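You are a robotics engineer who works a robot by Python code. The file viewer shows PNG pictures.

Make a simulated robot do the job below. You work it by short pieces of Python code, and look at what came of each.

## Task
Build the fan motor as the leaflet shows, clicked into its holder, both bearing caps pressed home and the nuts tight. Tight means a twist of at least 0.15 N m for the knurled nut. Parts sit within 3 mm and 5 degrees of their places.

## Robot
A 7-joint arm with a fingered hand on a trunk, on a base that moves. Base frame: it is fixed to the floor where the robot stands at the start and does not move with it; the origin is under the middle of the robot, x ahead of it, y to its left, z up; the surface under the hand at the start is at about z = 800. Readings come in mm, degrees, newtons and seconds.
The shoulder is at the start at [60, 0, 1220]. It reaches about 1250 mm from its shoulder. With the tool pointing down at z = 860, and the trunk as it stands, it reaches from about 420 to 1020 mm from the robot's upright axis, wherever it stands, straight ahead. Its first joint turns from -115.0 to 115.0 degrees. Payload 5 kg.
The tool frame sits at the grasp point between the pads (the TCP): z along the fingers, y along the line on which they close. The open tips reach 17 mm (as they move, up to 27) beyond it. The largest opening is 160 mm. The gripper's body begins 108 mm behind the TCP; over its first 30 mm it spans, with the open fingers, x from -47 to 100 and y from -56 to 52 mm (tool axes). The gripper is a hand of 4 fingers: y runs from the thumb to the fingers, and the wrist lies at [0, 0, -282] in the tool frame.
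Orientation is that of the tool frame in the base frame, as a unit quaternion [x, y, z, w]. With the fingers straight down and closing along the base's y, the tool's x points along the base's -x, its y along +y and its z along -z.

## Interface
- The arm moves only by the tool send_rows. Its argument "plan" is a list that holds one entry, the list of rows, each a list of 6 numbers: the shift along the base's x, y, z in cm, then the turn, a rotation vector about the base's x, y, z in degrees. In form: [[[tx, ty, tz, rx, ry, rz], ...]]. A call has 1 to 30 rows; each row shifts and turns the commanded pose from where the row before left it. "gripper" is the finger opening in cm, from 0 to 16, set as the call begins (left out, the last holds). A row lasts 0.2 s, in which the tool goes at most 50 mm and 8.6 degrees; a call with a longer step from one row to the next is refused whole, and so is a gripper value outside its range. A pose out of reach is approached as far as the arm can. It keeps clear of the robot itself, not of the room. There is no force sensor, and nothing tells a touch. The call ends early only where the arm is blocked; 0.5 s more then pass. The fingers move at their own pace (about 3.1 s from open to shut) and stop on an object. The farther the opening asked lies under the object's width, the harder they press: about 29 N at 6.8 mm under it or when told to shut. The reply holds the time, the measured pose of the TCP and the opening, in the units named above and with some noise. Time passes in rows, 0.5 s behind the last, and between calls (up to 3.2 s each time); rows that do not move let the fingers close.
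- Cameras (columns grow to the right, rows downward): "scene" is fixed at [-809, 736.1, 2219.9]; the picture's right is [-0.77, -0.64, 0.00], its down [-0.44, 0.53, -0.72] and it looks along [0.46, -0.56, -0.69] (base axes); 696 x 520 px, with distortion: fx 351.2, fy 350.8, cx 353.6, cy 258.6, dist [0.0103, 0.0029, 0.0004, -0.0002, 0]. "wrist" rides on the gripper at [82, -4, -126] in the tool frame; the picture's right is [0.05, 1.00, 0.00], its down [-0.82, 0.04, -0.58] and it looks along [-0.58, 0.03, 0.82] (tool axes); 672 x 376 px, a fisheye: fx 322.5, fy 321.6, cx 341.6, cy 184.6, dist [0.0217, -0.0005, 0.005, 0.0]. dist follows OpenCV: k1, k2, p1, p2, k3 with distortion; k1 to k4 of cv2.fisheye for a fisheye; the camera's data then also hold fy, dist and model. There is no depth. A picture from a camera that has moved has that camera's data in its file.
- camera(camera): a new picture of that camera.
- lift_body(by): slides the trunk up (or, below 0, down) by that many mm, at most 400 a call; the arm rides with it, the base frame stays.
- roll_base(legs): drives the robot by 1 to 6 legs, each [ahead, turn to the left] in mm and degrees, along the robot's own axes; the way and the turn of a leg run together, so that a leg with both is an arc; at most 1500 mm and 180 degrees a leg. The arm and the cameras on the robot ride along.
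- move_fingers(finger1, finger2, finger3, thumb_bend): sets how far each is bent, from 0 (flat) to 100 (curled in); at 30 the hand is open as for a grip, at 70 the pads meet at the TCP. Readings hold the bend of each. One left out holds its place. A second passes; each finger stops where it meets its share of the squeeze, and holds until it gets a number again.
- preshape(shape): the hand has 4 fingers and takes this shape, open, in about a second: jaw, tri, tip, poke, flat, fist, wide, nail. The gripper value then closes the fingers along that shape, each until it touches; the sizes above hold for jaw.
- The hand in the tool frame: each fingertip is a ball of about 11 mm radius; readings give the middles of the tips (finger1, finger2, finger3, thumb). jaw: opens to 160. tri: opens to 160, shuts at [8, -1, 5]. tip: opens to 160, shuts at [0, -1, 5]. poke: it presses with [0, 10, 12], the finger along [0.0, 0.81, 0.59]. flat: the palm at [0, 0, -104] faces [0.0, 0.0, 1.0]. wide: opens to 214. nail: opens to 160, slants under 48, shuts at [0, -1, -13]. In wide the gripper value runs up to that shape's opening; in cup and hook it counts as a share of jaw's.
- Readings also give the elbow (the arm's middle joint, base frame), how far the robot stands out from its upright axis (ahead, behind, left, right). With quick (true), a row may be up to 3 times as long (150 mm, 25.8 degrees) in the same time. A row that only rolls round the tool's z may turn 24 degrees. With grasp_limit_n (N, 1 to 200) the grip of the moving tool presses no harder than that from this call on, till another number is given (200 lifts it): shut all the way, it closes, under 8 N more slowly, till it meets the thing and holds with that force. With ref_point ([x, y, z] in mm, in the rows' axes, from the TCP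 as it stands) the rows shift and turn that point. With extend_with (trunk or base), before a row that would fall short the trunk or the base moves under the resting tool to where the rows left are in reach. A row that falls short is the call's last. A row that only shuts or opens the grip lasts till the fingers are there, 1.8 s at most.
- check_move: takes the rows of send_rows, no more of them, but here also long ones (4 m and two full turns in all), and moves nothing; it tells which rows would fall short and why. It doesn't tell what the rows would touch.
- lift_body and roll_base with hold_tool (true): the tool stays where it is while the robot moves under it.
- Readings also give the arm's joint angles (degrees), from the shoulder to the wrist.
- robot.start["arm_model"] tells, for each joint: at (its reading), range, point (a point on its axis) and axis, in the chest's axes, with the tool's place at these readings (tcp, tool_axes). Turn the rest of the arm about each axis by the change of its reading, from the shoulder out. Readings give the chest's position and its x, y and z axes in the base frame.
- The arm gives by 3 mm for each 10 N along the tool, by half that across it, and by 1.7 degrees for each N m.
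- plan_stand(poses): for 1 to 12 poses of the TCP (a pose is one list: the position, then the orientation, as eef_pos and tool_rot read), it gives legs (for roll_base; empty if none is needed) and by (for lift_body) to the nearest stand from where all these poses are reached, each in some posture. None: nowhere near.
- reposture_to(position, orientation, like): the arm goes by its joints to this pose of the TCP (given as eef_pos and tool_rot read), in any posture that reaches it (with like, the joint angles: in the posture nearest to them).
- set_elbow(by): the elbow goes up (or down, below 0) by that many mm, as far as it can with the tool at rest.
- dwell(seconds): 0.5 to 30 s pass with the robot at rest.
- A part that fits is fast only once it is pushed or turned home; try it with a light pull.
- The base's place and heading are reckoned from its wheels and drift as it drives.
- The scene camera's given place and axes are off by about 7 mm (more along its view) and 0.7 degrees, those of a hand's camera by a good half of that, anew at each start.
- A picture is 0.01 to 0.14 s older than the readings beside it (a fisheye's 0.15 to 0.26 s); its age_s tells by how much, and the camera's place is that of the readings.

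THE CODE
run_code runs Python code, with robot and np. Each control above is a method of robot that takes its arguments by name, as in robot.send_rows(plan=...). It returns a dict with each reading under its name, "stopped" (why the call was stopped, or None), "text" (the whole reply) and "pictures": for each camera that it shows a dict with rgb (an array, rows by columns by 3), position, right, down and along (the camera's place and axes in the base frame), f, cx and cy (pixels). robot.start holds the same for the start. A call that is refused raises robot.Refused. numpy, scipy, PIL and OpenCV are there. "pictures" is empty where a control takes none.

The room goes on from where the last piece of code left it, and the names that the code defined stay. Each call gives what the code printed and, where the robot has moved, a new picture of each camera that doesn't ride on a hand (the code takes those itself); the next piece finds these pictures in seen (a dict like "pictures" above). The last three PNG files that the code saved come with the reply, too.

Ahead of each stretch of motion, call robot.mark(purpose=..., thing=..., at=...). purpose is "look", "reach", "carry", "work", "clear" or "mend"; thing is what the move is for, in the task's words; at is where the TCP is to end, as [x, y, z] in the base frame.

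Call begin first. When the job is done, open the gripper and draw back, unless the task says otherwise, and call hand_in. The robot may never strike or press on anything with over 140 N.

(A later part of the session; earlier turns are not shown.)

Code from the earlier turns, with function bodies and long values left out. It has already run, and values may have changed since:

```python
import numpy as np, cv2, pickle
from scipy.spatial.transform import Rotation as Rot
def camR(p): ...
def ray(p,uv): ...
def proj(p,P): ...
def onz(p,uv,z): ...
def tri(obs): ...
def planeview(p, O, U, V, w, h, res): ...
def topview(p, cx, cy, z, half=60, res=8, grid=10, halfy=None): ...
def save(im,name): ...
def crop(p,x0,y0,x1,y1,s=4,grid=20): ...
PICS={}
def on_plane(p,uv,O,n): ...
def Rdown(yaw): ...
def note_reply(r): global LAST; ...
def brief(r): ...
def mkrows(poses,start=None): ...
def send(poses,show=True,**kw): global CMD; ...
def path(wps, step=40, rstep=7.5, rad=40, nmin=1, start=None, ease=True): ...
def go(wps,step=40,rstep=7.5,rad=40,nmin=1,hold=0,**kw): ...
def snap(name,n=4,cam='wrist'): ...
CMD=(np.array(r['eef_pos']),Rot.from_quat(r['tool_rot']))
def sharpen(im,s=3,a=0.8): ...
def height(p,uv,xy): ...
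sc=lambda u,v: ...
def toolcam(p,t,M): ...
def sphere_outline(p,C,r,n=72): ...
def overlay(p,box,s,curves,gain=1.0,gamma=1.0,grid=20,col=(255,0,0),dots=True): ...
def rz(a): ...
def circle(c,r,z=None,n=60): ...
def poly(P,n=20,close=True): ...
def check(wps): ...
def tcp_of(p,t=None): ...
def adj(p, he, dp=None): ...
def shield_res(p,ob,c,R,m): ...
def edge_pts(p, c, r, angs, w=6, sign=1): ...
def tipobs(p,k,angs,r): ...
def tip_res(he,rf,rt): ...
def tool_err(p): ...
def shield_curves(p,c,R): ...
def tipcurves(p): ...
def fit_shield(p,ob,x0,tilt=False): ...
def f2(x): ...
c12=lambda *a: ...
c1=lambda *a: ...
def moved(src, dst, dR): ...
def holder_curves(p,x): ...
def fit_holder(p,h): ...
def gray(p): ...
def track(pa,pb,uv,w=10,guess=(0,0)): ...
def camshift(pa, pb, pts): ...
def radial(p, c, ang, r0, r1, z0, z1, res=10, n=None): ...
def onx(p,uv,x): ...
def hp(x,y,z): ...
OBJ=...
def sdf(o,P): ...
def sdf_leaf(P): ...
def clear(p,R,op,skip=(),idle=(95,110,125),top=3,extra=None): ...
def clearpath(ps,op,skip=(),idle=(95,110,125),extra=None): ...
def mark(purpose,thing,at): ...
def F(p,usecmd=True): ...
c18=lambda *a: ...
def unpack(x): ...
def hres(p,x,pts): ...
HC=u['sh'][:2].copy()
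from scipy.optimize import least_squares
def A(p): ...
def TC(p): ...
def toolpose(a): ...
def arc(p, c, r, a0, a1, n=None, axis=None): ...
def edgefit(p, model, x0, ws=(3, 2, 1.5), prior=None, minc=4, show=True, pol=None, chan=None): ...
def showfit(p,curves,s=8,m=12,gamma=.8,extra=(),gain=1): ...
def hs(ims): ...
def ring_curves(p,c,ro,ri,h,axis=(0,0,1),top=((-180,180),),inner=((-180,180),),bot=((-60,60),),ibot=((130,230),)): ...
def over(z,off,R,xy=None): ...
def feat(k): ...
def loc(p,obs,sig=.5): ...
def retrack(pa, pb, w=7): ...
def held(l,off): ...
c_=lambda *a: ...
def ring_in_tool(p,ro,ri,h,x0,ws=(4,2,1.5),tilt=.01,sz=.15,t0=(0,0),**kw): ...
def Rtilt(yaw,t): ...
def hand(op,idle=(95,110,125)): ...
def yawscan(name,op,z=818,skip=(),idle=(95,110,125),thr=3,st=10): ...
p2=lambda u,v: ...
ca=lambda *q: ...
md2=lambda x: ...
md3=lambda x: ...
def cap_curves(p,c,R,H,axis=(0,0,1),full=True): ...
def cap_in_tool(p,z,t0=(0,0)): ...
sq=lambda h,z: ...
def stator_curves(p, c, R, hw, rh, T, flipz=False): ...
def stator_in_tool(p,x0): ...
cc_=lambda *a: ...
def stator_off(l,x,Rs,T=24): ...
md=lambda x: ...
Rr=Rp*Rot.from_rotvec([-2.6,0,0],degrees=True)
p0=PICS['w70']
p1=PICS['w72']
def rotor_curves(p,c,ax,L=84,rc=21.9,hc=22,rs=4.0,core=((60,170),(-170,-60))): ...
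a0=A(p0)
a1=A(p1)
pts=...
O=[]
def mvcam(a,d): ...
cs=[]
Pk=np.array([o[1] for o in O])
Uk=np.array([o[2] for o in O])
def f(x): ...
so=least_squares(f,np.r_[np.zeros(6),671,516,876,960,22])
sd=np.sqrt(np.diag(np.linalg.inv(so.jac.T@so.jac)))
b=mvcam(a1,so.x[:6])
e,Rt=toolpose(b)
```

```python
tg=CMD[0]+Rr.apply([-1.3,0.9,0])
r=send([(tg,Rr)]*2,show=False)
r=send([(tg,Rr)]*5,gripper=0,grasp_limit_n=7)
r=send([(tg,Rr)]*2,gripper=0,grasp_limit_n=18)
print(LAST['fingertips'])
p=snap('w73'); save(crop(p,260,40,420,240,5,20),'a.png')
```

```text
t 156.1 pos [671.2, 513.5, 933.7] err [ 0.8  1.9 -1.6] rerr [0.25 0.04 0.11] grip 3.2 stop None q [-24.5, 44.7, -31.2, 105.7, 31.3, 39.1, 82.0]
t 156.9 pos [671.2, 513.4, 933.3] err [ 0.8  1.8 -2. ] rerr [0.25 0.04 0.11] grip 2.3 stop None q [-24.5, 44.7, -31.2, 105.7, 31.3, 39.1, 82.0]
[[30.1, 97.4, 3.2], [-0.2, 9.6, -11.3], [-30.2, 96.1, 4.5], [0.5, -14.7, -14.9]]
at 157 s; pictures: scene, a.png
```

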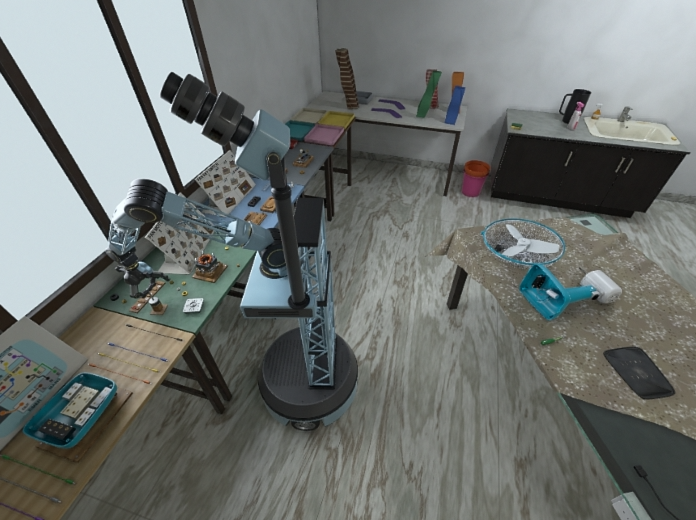

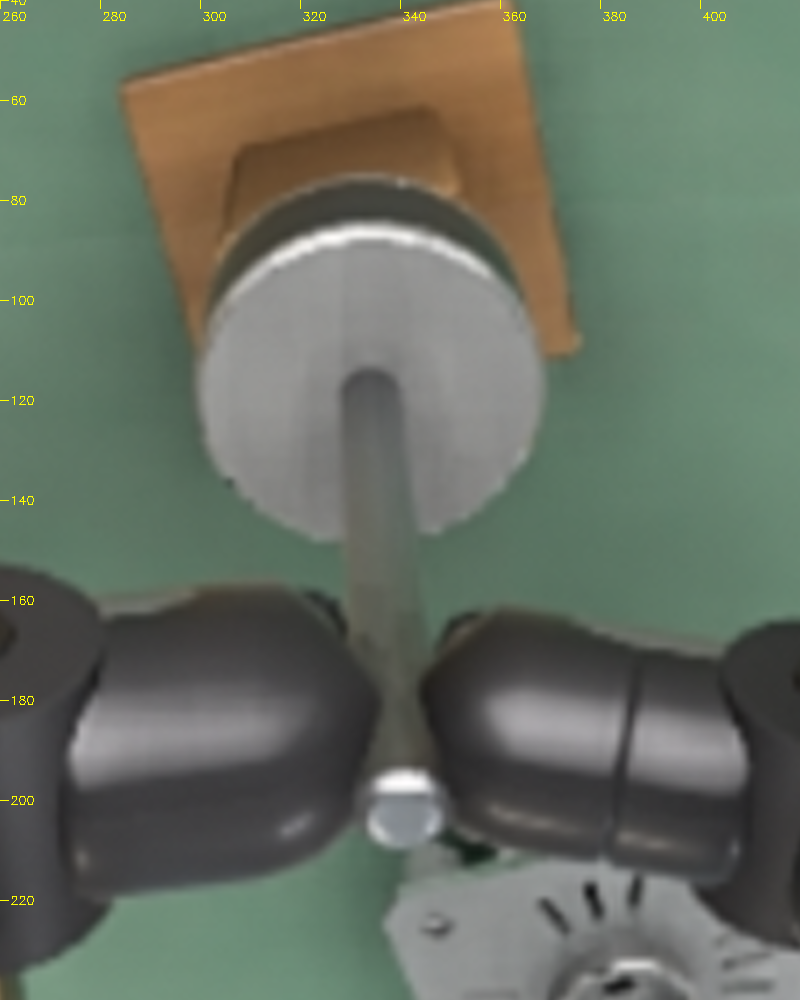

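```python
p_=CMD[0].copy()
mark('carry','rotor',[HC[0],HC[1],1060])
r=send([(p_+[0,0,d],Rr) for d in(3,9,18,30,44,58,72,84,90,90,90)])
print(LAST['fingertips'])
p=snap('w74'); save(crop(p,260,20,420,240,5,20),'a.png')
ps=snap('s74',6,'scene'); save(crop(ps,100,230,230,330,8,20),'b.png')
```

```text
t 159.2 pos [670.2, 512.3, 1025.0] err [-0.2  0.7 -0.3] rerr [0.25 0.04 0.11] grip 2.3 stop None q [-27.9, 37.8, -35.8, 104.9, 26.2, 46.7, 85.6]
[[29.9, 95.6, 4.0], [-0.2, 9.6, -11.3], [-30.4, 95.5, 4.1], [0.5, -14.7, -14.9]]
at 159 s; pictures: scene, a.png, b.png
```

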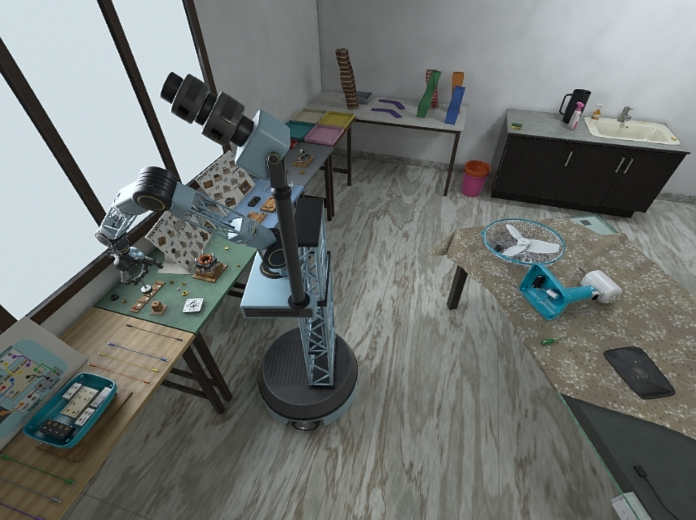

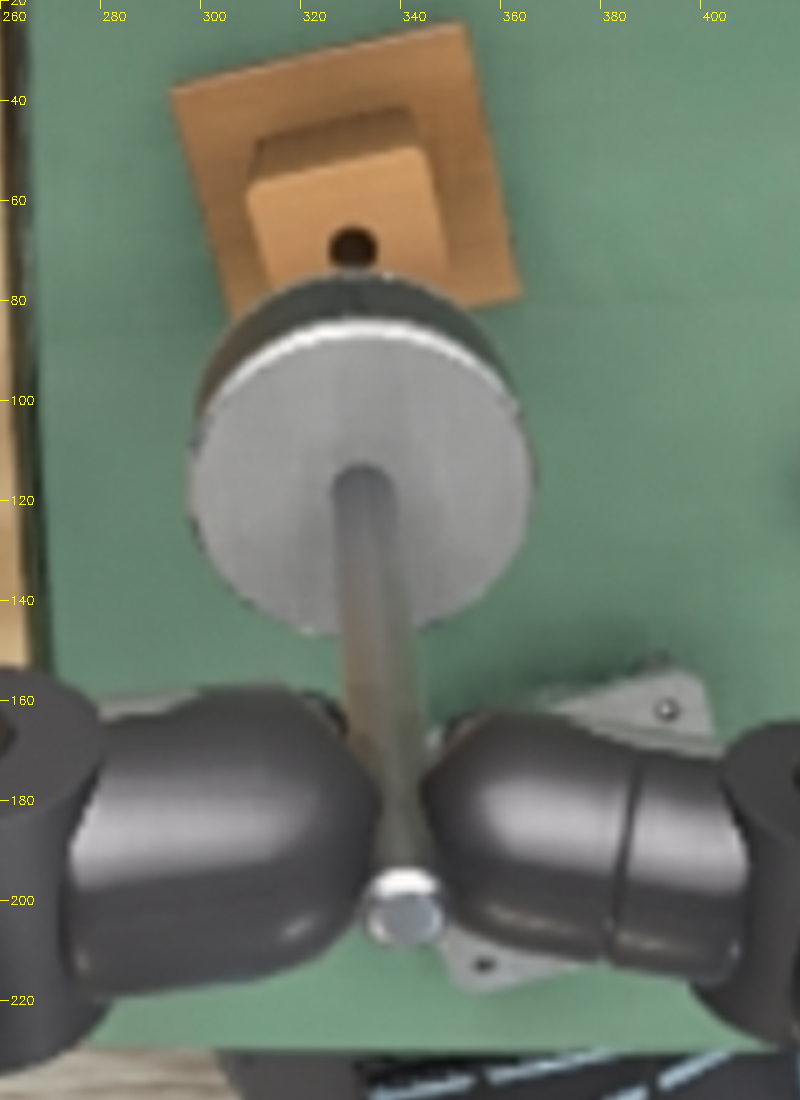

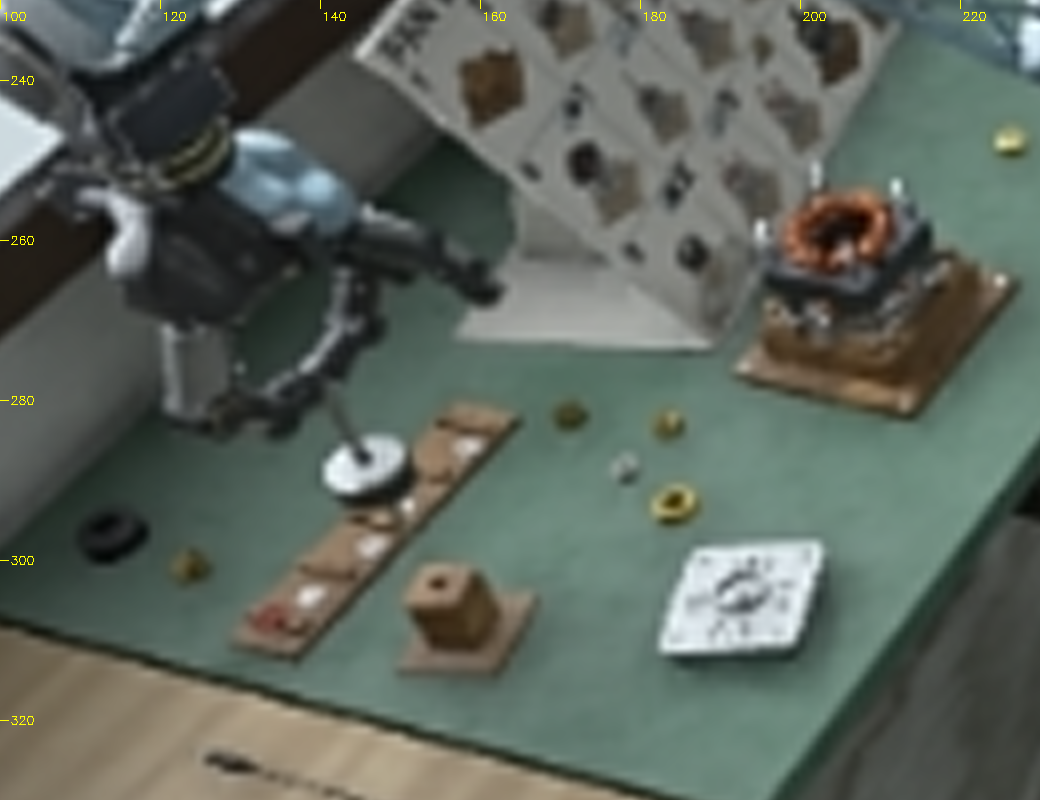

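```python
def rotor_in_tool(p,tipuv,x0=(0,-1,-25,0,-4),L=84.9,rc=22.0,show=True):
    t=TC(p)
    def geo(x):
        T=np.array(x[:3]); ax=np.array([x[3]-x[0],x[4]-x[1],0.]); ax[2]=np.sqrt(L*L-ax@ax); C=T+ax; return T,C,-ax/L
    def m(x):
        T,C,ax=geo(x); out=[arc(t,C,rc,*a,axis=ax) for a in((-60,60),(60,155),(-155,-60))]
        return out
    pr=lambda x:np.r_[(proj(t,x[:3])[0]-np.array(tipuv))/.3,(x[2]-ZT0)/.3]
    x=edgefit(t,m,np.array(x0,float),ws=(4,2,1.5),prior=pr,show=show); T,C,ax=geo(x)
    return T,C,ax,showfit(t,m(x)+[arc(t,T,3,-180,180,12,axis=ax)],5)
ZT0=-25.8
ims=[]
for n,uv in(('w72',(342.2,207.8)),('w73',(340.8,203.3)),('w74',(341.0,202.7))):
    T,C,ax,im=rotor_in_tool(PICS[n],uv,(-1,-1,-25.8,-1,-4)); ims.append(im); e,Rt=toolpose(A(PICS[n])); print(n,T.round(2),C.round(2),'world lean',np.degrees(Rt.apply(ax)[:2]).round(2))
save(hs(ims),'a.png')
save(hs([crop(PICS[n],325,185,358,218,12,5) for n in('w72','w73','w74')]),'b.png')
print(tri([(A(PICS['w74']),(330.6,69.5))]*1+[(A(PICS['w74']),(330.6,69.5))]) if 0 else '')
a=A(PICS['w74']); 
for z in(846,849,852,855): print(z,onz(a,(330.6,69.6),z))
```

```text
fit [ -1.45   0.48 -25.58  -1.7   -3.14] sd [0.38 0.12 0.42 0.14 0.07] used 50/50 rms 0.40
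w72 [ -1.45   0.48 -25.58] [-1.7  -3.14 59.25] world lean [0.29 0.02]
fit [  1.05  -0.24 -25.75   0.02  -4.14] sd [0.24 0.12 0.23 0.1  0.06] used 50/50 rms 0.41
w73 [  1.05  -0.24 -25.75] [ 0.02 -4.14 59.05] world lean [0.81 0.1 ]
fit [  2.44  -0.23 -22.86  -0.32  -5.04] sd [1.36 0.15 0.8  0.32 0.07] used 48/50 rms 0.50
w74 [  2.44  -0.23 -22.86] [-0.32 -5.04 61.86] world lean [2.08 0.  ]

846 [[667.88126855 513.71037429 846.        ]]
849 [[668.60448078 514.13473613 849.        ]]
852 [[669.32769301 514.55909796 852.        ]]
855 [[670.05090524 514.9834598  855.        ]]
at 159 s; pictures: a.png, b.png
```

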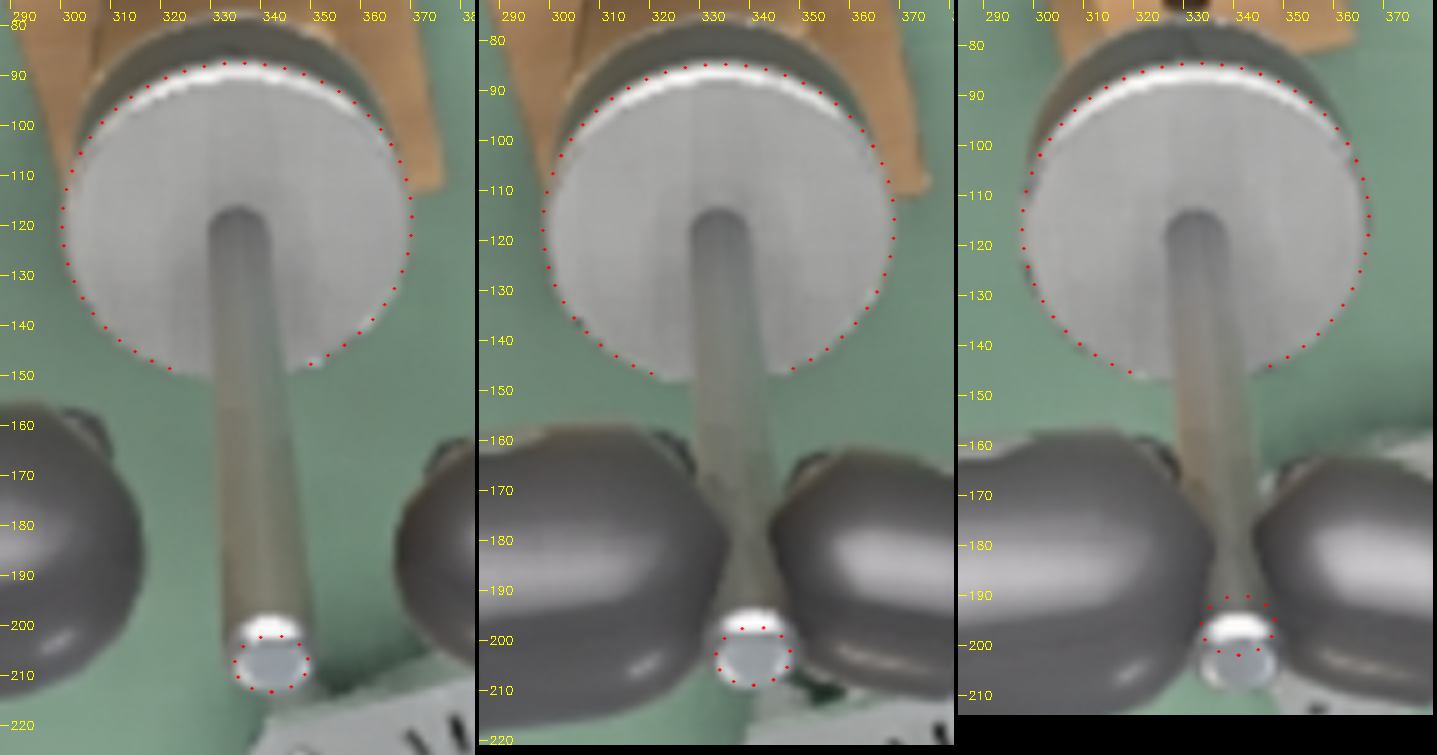

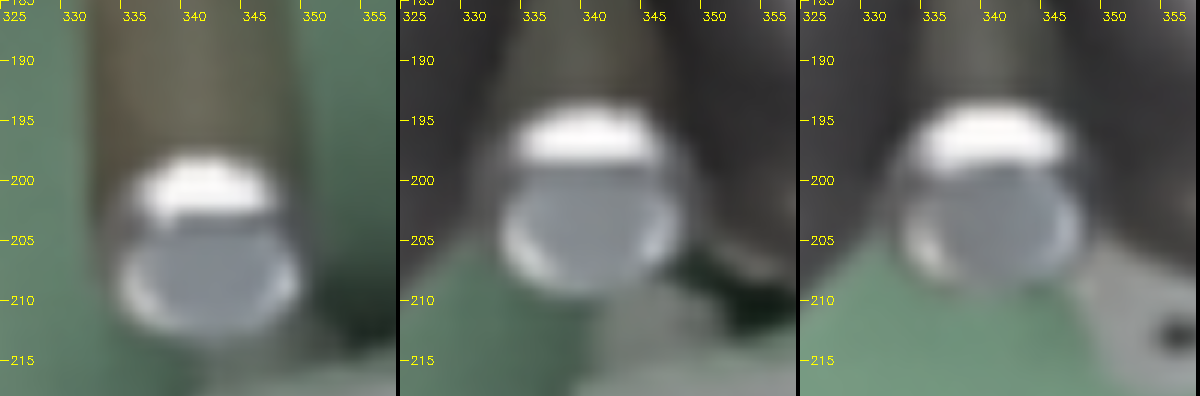

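```python
def rotor_in_tool(p,tipuv,zt=-25.6,c0=(0,-4.5),L=84.9,rc=22.0,show=True,arcs=((-60,60),(60,155),(-155,-60))):
    t=TC(p); T=onz(t,tipuv,zt)[0]
    def geo(x):
        ax=np.array([x[0]-T[0],x[1]-T[1],0.]); ax[2]=np.sqrt(L*L-ax@ax); return T+ax,-ax/L
    def m(x):
        C,ax=geo(x); return [arc(t,C,x[2],*a,axis=ax) for a in arcs]
    x=edgefit(t,m,np.array([*c0,rc]),ws=(4,2,1.5),show=show); C,ax=geo(x)
    return T,C,ax,showfit(t,m(x)+[arc(t,T,3,-180,180,12,axis=ax)],5)
ims=[]
for n,uv in(('w72',(342.2,207.8)),('w73',(340.8,204.0)),('w74',(341.0,203.6))):
    T,C,ax,im=rotor_in_tool(PICS[n],uv); ims.append(im); e,Rt=toolpose(A(PICS[n])); print(n,T.round(2),C.round(2),'low',(C-ax*58).round(2),'world lean',np.degrees(Rt.apply(ax)[:2]).round(2))
save(hs(ims),'a.png')
LOW=C-ax*58
for k in('rotor','shaft'): OBJ.pop(k,None)
OBJ['standbase']=(670,515,33,33,40,800,807); OBJ['standpost']=(670,515,17,17,40,800,853)
# lean the hand so that the shaft hangs plumb
w=Rr.apply(ax); dR=Rot.align_vectors([[0,0,1]],[w])[0]; print('lean to take out',dR.as_rotvec(degrees=True))
Rq=Rot.from_rotvec(dR.as_rotvec()*0.8)*Rr
tg=np.r_[HC,0]-Rq.apply(LOW); tg[2]=1003; print(tg)
wps=[(np.array([688,380,1052]),Rq),(np.r_[tg[:2],1052],Rq),(tg,Rq)]
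ps=path(wps,step=36,rad=25); print(len(ps),clearpath(ps,3,extra=np.array([[0,-5,70,25],[0,-7,125,5]])))
check(wps)
```

```text
fit [-1.61 -3.15 21.92] sd [0.07 0.06 0.05] used 50/50 rms 0.41
w72 [ -1.46   0.49 -25.6 ] [-1.61 -3.15 59.22] low [ -1.71  -5.63 117.17] world lean [ 0.23 -0.02]
fit [-0.04 -4.15 22.02] sd [0.08 0.06 0.05] used 50/50 rms 0.42
w73 [  0.52  -0.19 -25.6 ] [-0.04 -4.15 59.21] low [ -0.42  -6.86 117.14] world lean [ 0.53 -0.07]
fit [ 0.88 -5.06 21.84] sd [0.07 0.08 0.06] used 45/50 rms 0.46
w74 [  0.73  -0.12 -25.6 ] [ 0.88 -5.06 59.16] low [  0.98  -8.44 117.06] world lean [ 0.34 -0.9 ]
lean to take out [-0.71335148 -0.21762712  0.        ]
[ 713.25066458  191.76493153 1003.        ]
12 [(-32.2, 'coil'), (-20.2, 'stator'), (13.7, 'stud3'), (16.4, 'stud0'), (17.6, 'stud1')]
every row is in reach
fingertips at the last pose, as now bent (base frame): [[781.0, 118.0, 1003.0], [718.0, 184.0, 1014.0], [726.0, 94.0, 1003.0], [707.0, 207.0, 1016.0]]
at 159 s; pictures: scene, a.png
```

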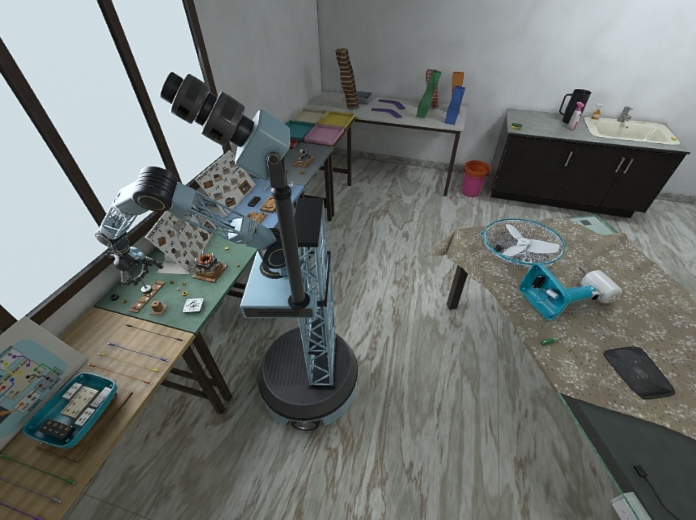

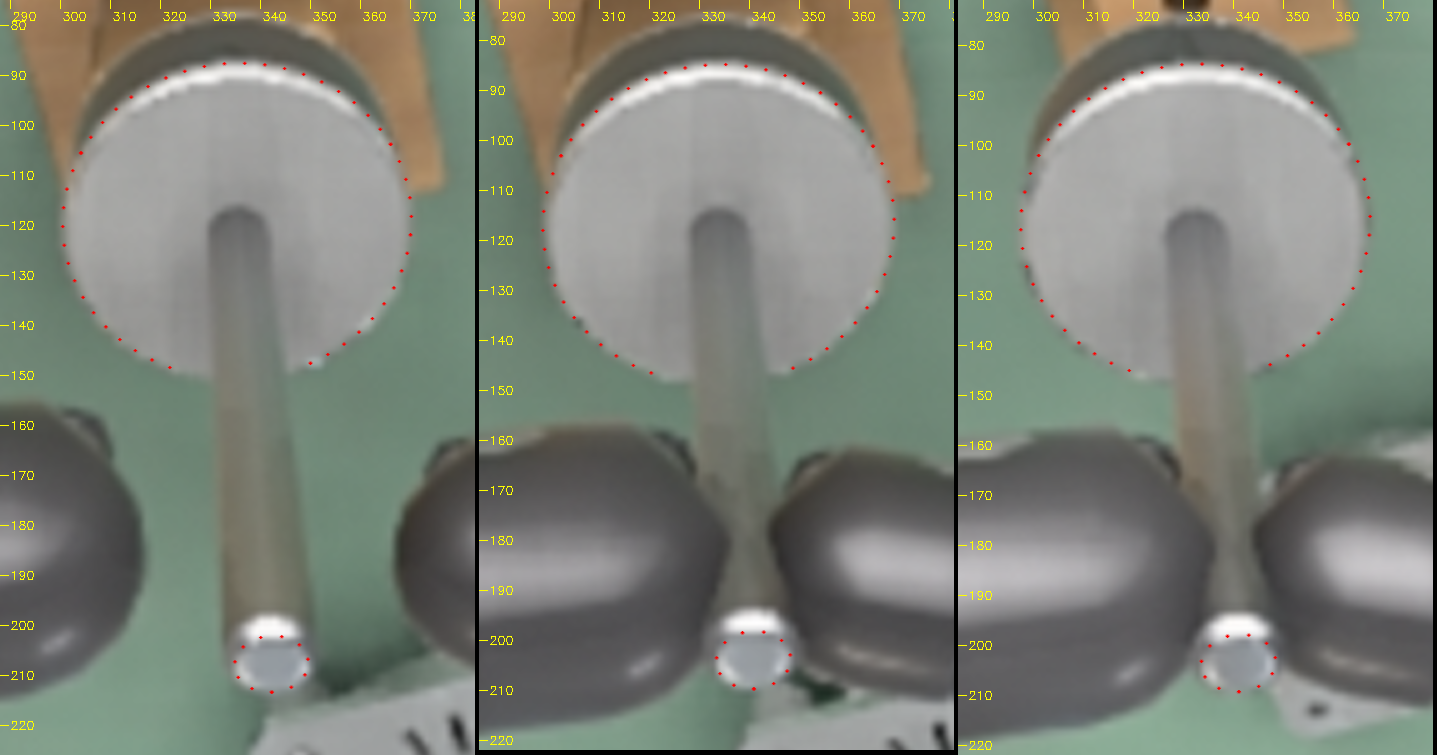

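```python
wps=[(np.array([685,400,1054]),Rq),(np.r_[tg[:2],1056],Rq)]
mark('carry','rotor',[tg[0],tg[1],950])
ps=path(wps,step=34,rad=50,nmin=12); r=send(ps+[ps[-1]]*3)
p=snap('w75'); save(crop(p,240,0,440,230,5,20),'a.png')
```

```text
t 162.3 pos [713.3, 192.5, 1055.6] err [ 0.   0.7 -0.4] rerr [ 0.19 -0.16  0.25] grip 2.3 stop None q [-6.5, 26.1, -41.7, 121.1, 22.2, 39.9, 56.9]
at 162 s; pictures: scene, a.png
```

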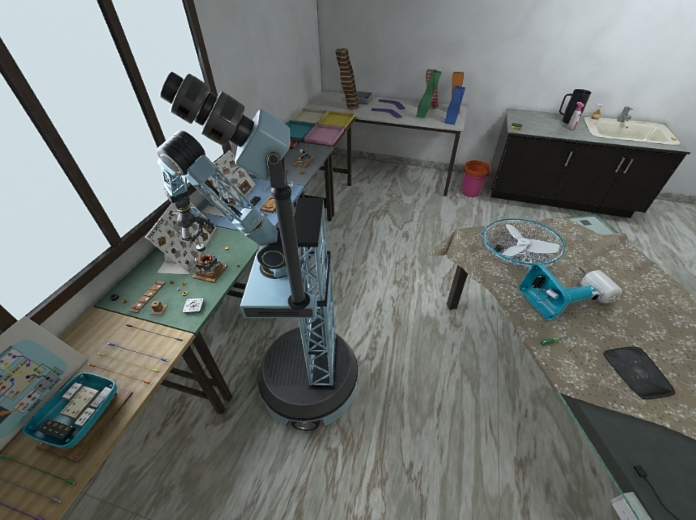

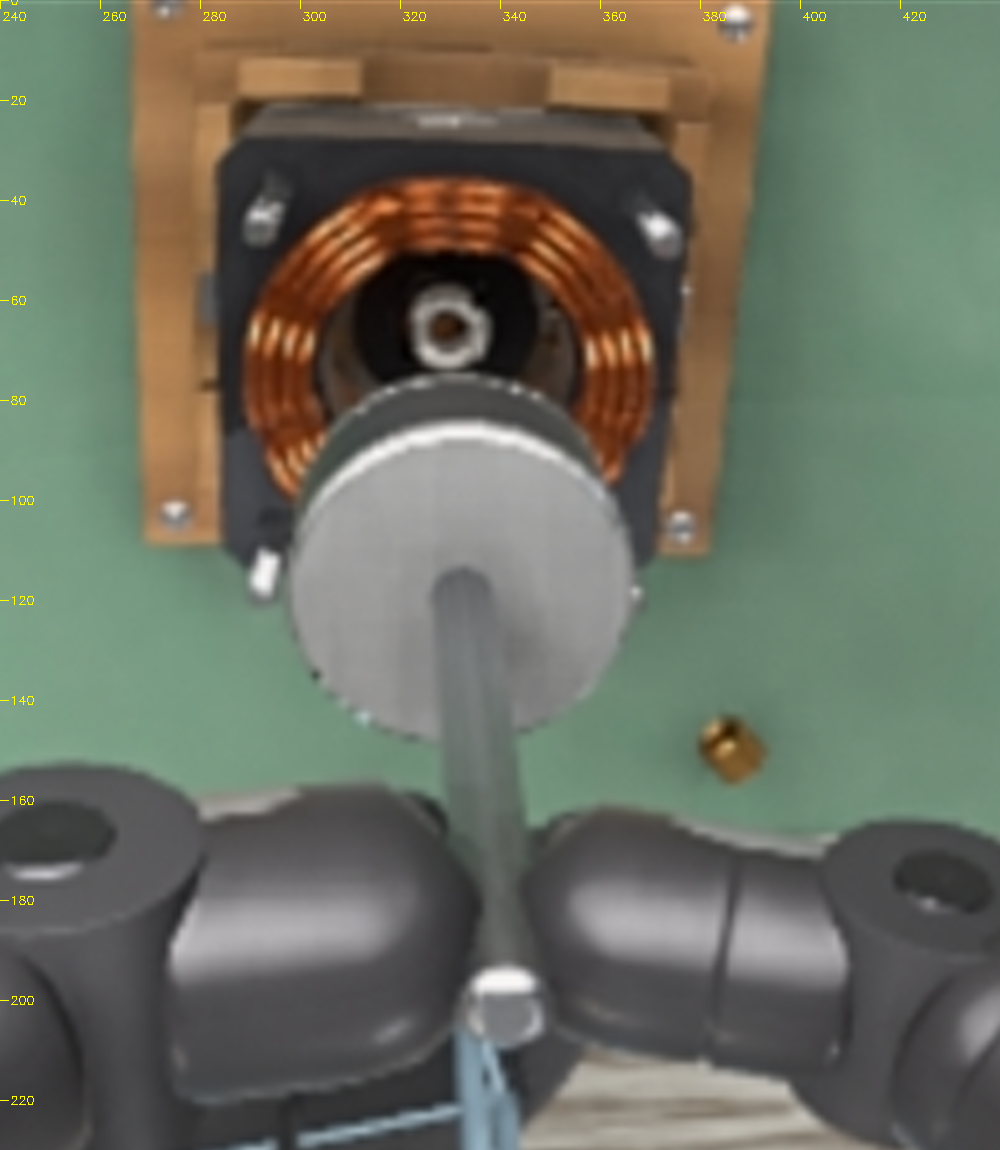

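```python
p=PICS['w75']; a=A(p)
ks=['u++','u+-','u-+','u--','s++','s+-','s-+','s--','Xo2','Xo1','Xo-1','Xo-2']
print({k:proj(a,feat(k))[0].round(1).tolist() for k in ks})
save(overlay(p,(260,-5,400,130),8,[proj(a,feat(k)) for k in ks]+[proj(a,arc(a,[*HC,867],7.55,-180,180))],gamma=.8,grid=10),'a.png')
print(PICS['w68'].get('obs'))
T,C,ax,im=rotor_in_tool(p,(341.0,203.4)); save(hs([im,crop(p,325,185,358,218,12,5)]),'b.png'); e,Rt=toolpose(a); print(T.round(2),C.round(2),'low',(C-ax*58).round(2),'world lean',np.degrees(Rt.apply(ax)[:2]).round(2))
```

```text
{'u++': [290.3, 45.1], 'u+-': [372.1, 48.0], 'u-+': [290.9, 118.6], 'u--': [365.0, 120.3], 's++': [272.1, -0.7], 's+-': [386.2, 3.8], 's-+': [274.0, 102.7], 's--': [375.4, 105.1], 'Xo2': [286.6, 11.7], 'Xo1': [310.8, 11.9], 'Xo-1': [349.0, 13.4], 'Xo-2': [372.9, 15.1]}
None
fit [ 0.48 -5.23 21.77] sd [0.08 0.07 0.06] used 47/50 rms 0.56
[  0.83  -0.12 -25.6 ] [ 0.48 -5.23 59.15] low [  0.23  -8.71 117.04] world lean [ 0.29 -0.25]
at 162 s; pictures: a.png, b.png
```

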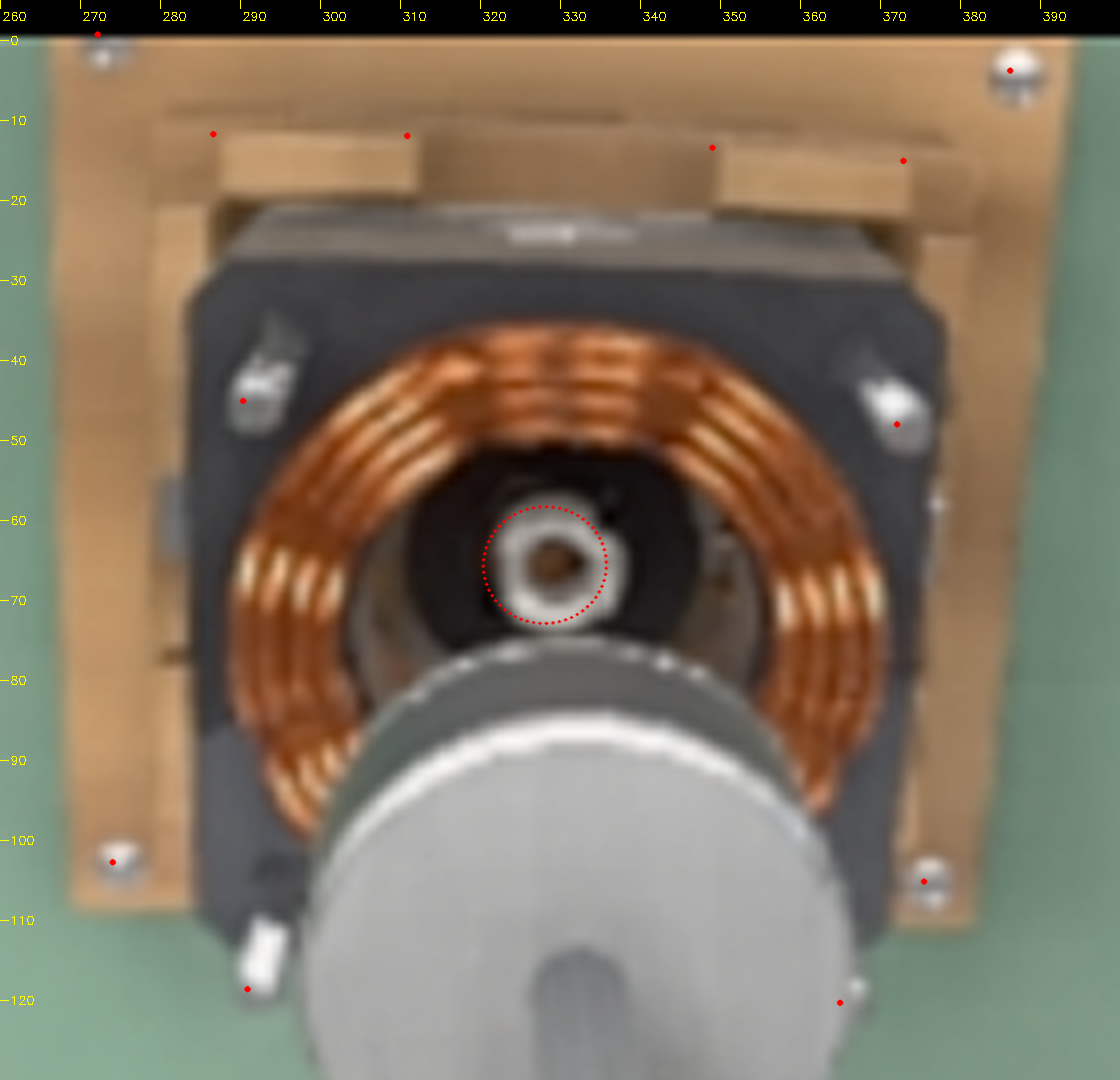

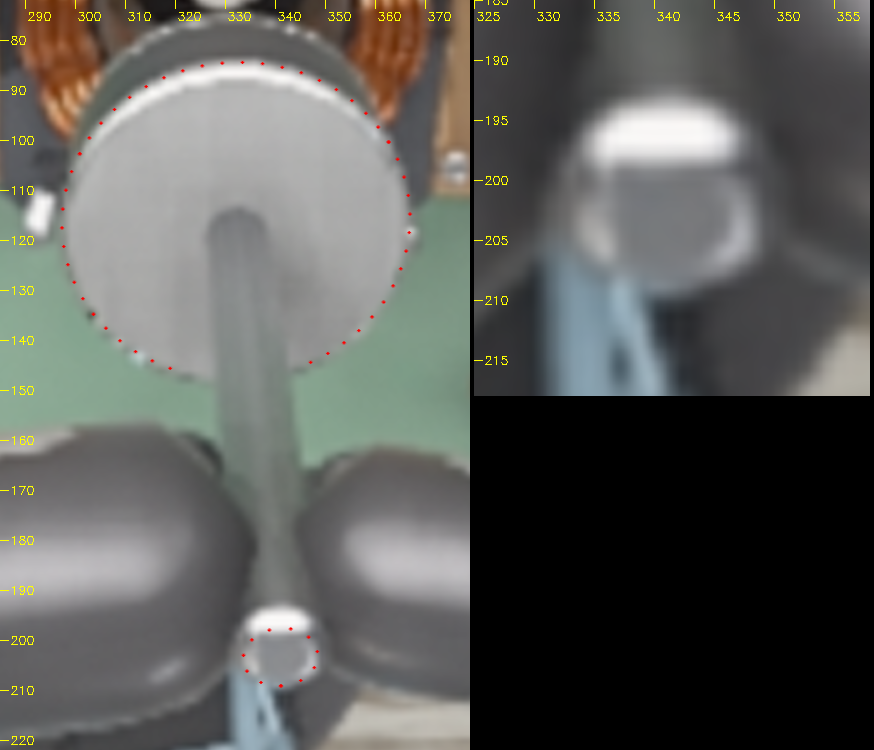

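```python
l=loc(p,{'u++':(291.7,46.5),'u+-':(372.9,48.8),'u-+':(292.2,119.0),'s+-':(387,4.6),'s-+':(274.9,103),'s--':(376.2,105.4),'Xo2':(287.7,11.8),'Xo1':(312,12.3),'Xo-1':(349.8,13.8),'Xo-2':(373.9,15.5)})
m=lambda x:[arc(l,[x[0],x[1],867],7.55,60,300),arc(l,[x[0],x[1],867],4.2,-180,180,20)]
x=edgefit(l,m,[*HC],ws=(2.5,1.5)); save(showfit(l,m(x),14),'a.png'); print('spacer off',x-HC)
q=held(l,C-ax*58); q=held(l,C)
```

```text
loc [ 0.36  1.18  0.45 -0.01  0.07  0.  ] res {'u++': [-0.1, -0.7], 'u+-': [0.3, -0.0], 'u-+': [-0.1, 0.1], 's+-': [0.0, -0.3], 's-+': [0.0, -0.1], 's--': [-0.0, 0.0], 'Xo2': [-0.0, 0.4], 'Xo1': [-0.1, 0.2], 'Xo-1': [0.2, 0.2], 'Xo-2': [-0.1, 0.1]}
fit [713.27 193.19] sd [0.12 0.12] used 60/60 rms 0.56
spacer off [ 0.07662229 -0.64891143]
held point [713.48 195.72 938.16] from axis [0.28 1.88] in holder axes [1.04 1.59] tilt [-1.3   2.78]
held point [713.85 195.47 996.16] from axis [0.65 1.63] in holder axes [1.27 1.21] tilt [-1.3   2.78]
at 162 s; pictures: a.png
```

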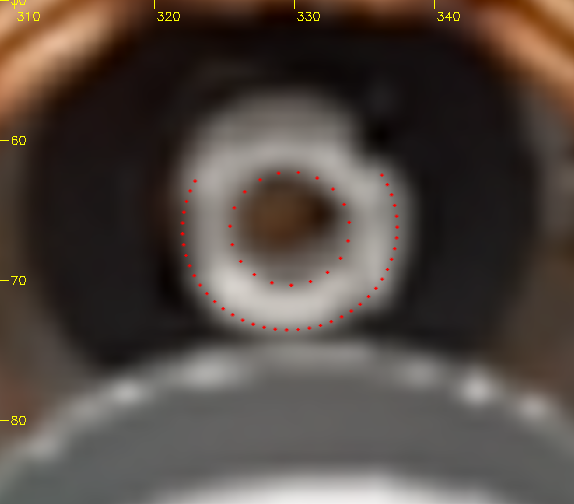

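```python
tg=CMD[0]+[-0.2,-2.1,0]; tg[2]=997
ps=path([(np.r_[tg[:2],1030],Rq),(tg,Rq)],step=16,rad=10); r=send(ps+[ps[-1]]*2)
p=snap('w76'); save(crop(p,240,0,440,230,5,20),'a.png')
l=retrack(PICS['w75'],p)
T,C,ax,im=rotor_in_tool(p,(341.0,203.4)); save(hs([im,crop(p,325,185,358,218,12,5)]),'b.png'); e,Rt=toolpose(l); print(T.round(2),C.round(2),'world lean',np.degrees(Rt.apply(ax)[:2]).round(2))
q=held(l,C-ax*58); q=held(l,C)
```

```text
t 163.8 pos [713.6, 190.3, 994.2] err [ 0.5  0.6 -2.8] rerr [ 0.08 -0.19  0.  ] grip 2.3 stop None q [-1.9, 31.2, -36.5, 122.5, 27.7, 33.8, 52.5]
loc [ 0.84  0.29  1.53  0.05  0.02 -0.04] res {'u++': [-0.4, -0.9], 'u+-': [0.1, 0.5], 'u-+': [0.2, 0.1], 's+-': [-0.1, -0.1], 's--': [-0.7, 0.1], 'Xo2': [0.1, 1.4], 'Xo1': [0.1, -0.1], 'Xo-1': [0.7, 0.0], 'Xo-2': [-0.2, -1.2]}
fit [ 0.29 -5.42 22.06] sd [0.07 0.08 0.05] used 49/50 rms 0.40
[  0.83  -0.12 -25.6 ] [ 0.29 -5.42 59.13] world lean [ 0.49 -0.3 ]
held point [713.4  193.28 879.75] from axis [ 0.21 -0.57] in holder axes [-0.05 -0.6 ] tilt [-1.33  2.8 ]
held point [713.9  192.98 937.75] from axis [ 0.7  -0.87] in holder axes [ 0.28 -1.08] tilt [-1.33  2.8 ]
at 164 s; pictures: scene, a.png, b.png
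```

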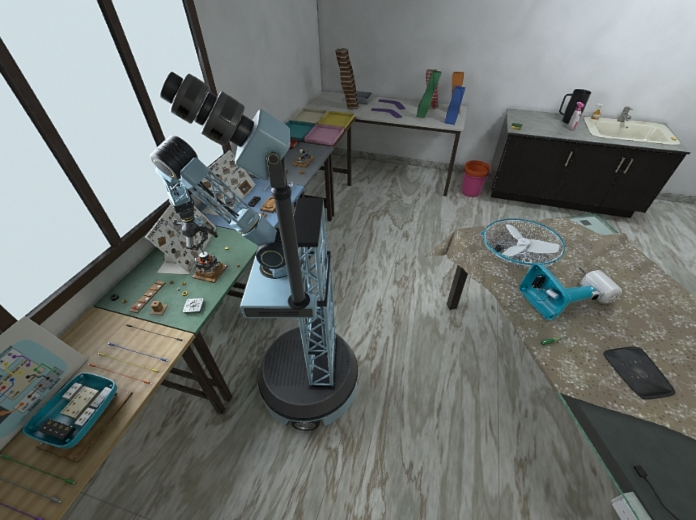

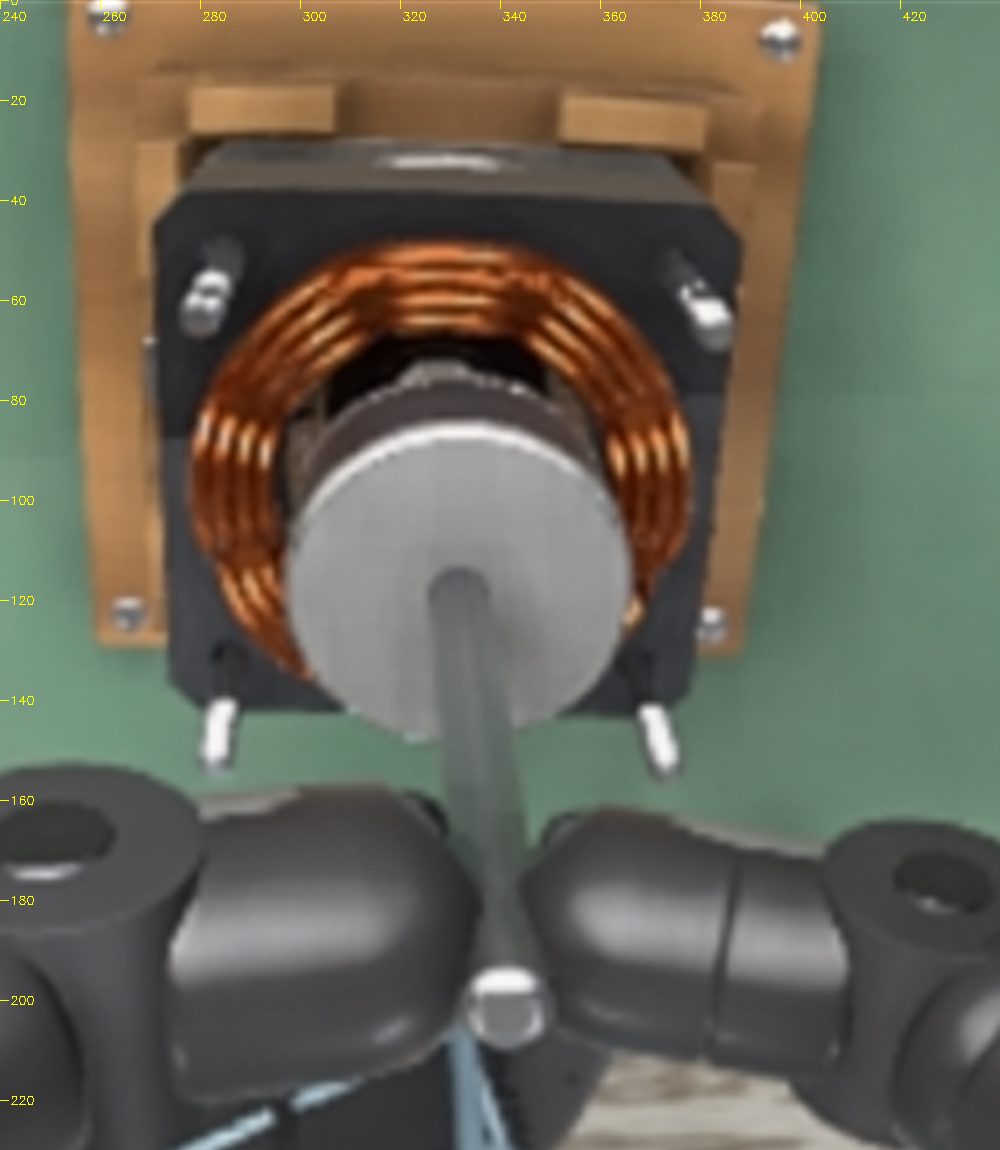

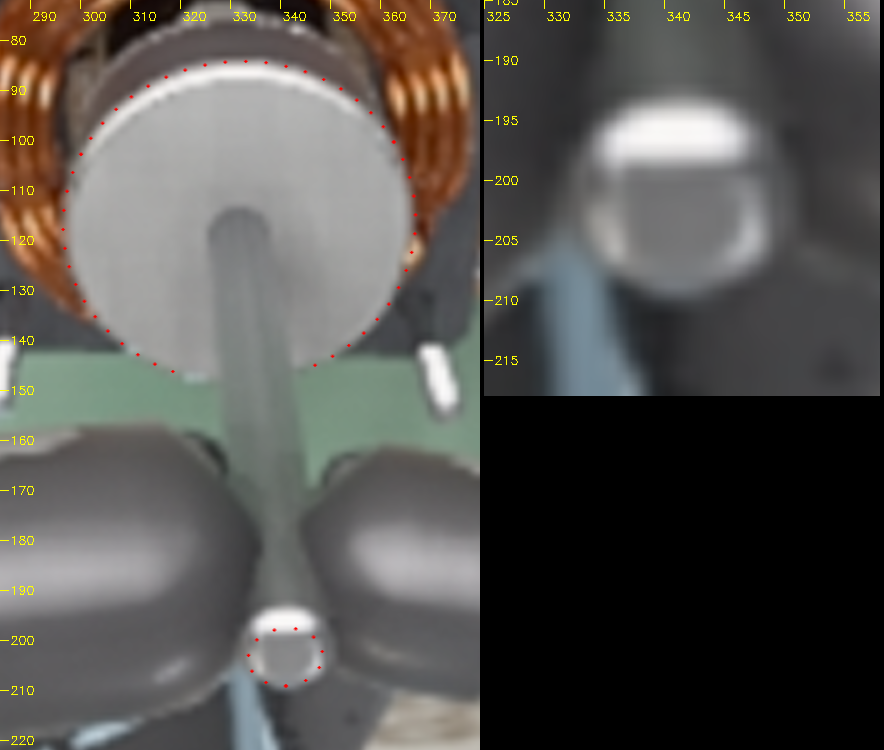

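```python
p_=CMD[0].copy()
r=send([(p_+[0,0,-d],Rq) for d in(3,7,11,14,17,20,22,24,24)])
p=snap('w77'); save(crop(p,240,0,440,230,5,20),'a.png')
l=retrack(PICS['w76'],p)
uv=track(PICS['w76'],p,(341.0,203.4),7); print(uv)
T,C,ax,im=rotor_in_tool(p,uv[0]); e,Rt=toolpose(l); print(T.round(2),C.round(2),'world lean',np.degrees(Rt.apply(ax)[:2]).round(2))
q=held(l,C-ax*58); q=held(l,C)
```

```text
t 165.8 pos [713.4, 190.4, 969.9] err [ 0.3  0.7 -3.1] rerr [ 0.17 -0.05  0.14] grip 2.3 stop None q [0.1, 33.4, -34.2, 122.8, 29.8, 31.3, 50.7]
loc [ 1.02  0.23  2.65  0.17 -0.11 -0.12] res {'u++': [-0.7, -0.2], 'u+-': [0.7, 1.6], 's+-': [-0.1, -0.1], 's--': [-1.8, -0.1], 'Xo2': [0.5, 1.5], 'Xo1': [0.1, -0.4], 'Xo-1': [0.3, 0.1], 'Xo-2': [-0.4, -1.3]}
(array([341.2557 , 203.53276], dtype=float32), 0.9470330782767106)
fit [ 0.34 -5.76 22.17] sd [0.06 0.05 0.04] used 50/50 rms 0.34
[  0.77  -0.02 -25.6 ] [ 0.34 -5.76 59.1 ] world lean [ 0.52 -0.73]
held point [713.3  194.03 856.52] from axis [0.1  0.18] in holder axes [0.17 0.12] tilt [-1.36  2.67]
held point [713.82 193.28 914.51] from axis [ 0.62 -0.56] in holder axes [ 0.34 -0.77] tilt [-1.36  2.67]
at 166 s; pictures: scene, a.png
```

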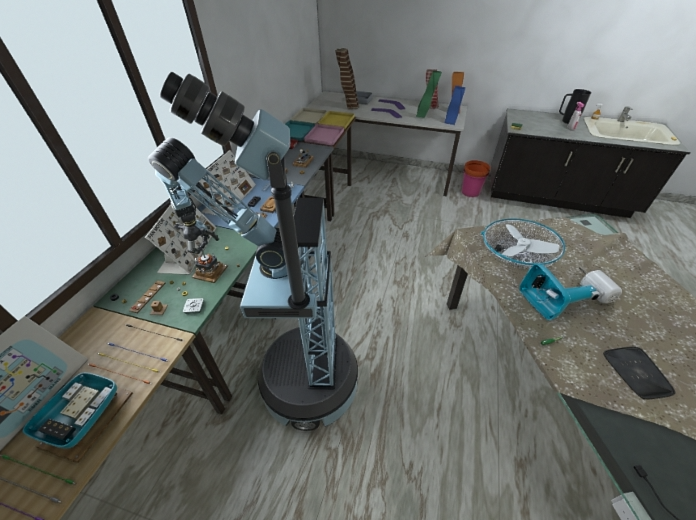

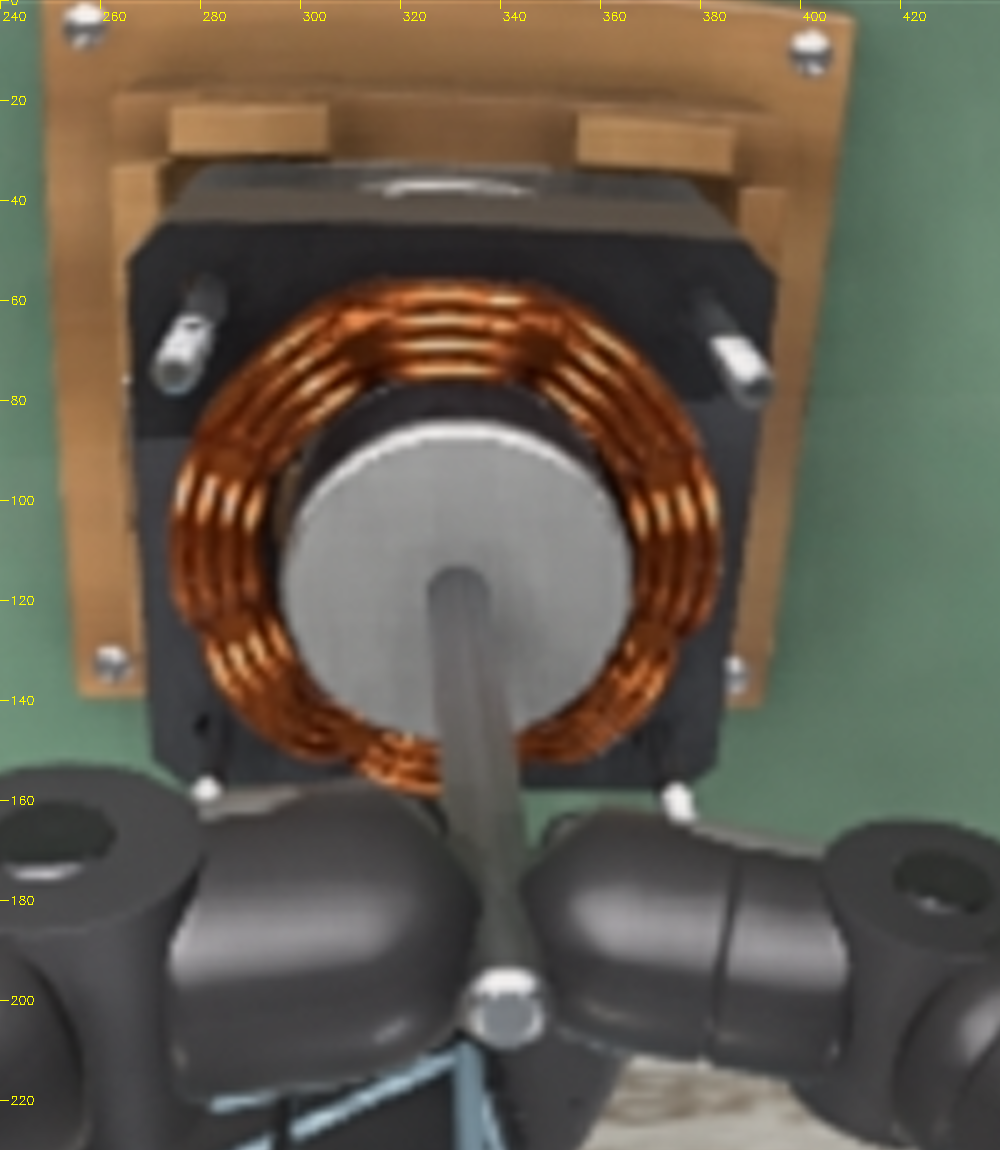

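```python
p_=CMD[0].copy()+[-0.3,0.4,0]
r=send([(p_+[0,0,-d],Rq) for d in(3,6,9,12,15,18,20,20)])
p=snap('w78'); save(crop(p,240,0,440,230,5,20),'a.png')
l=retrack(PICS['w77'],p)
uv=track(PICS['w76'],p,(341.0,203.4),7); print(uv)
T,C,ax,im=rotor_in_tool(p,uv[0]); e,Rt=toolpose(l); print(T.round(2),C.round(2),'world lean',np.degrees(Rt.apply(ax)[:2]).round(2))
q=held(l,C-ax*58); q=held(l,C)
```

```text
t 167.5 pos [713.5, 190.4, 952.0] err [ 0.7  0.3 -1. ] rerr [ 0.17 -0.05  0.14] grip 2.3 stop None q [1.7, 35.1, -32.2, 123.0, 31.5, 29.2, 49.4]
loc [ 0.62  0.41  2.84  0.2  -0.18 -0.11] res {'u++': [-0.9, -0.3], 'u+-': [1.0, 1.2], 's+-': [0.1, 0.0], 's--': [-4.2, -1.2], 'Xo2': [0.3, 1.4], 'Xo1': [-0.1, -0.2], 'Xo-1': [0.4, 0.3], 'Xo-2': [-0.3, -1.6]}
(array([341.1149 , 203.73062], dtype=float32), 0.8795954160680043)
fit [ 0.22 -5.64 21.67] sd [0.08 0.06 0.05] used 48/50 rms 0.58
[  0.67  -0.07 -25.6 ] [ 0.22 -5.64 59.12] world lean [ 0.36 -0.66]
held point [712.83 194.04 837.45] from axis [-0.37  0.19] in holder axes [-0.25  0.33] tilt [-1.48  2.64]
held point [713.19 193.37 895.44] from axis [-0.   -0.47] in holder axes [-0.2  -0.43] tilt [-1.48  2.64]
at 168 s; pictures: scene, a.png
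```

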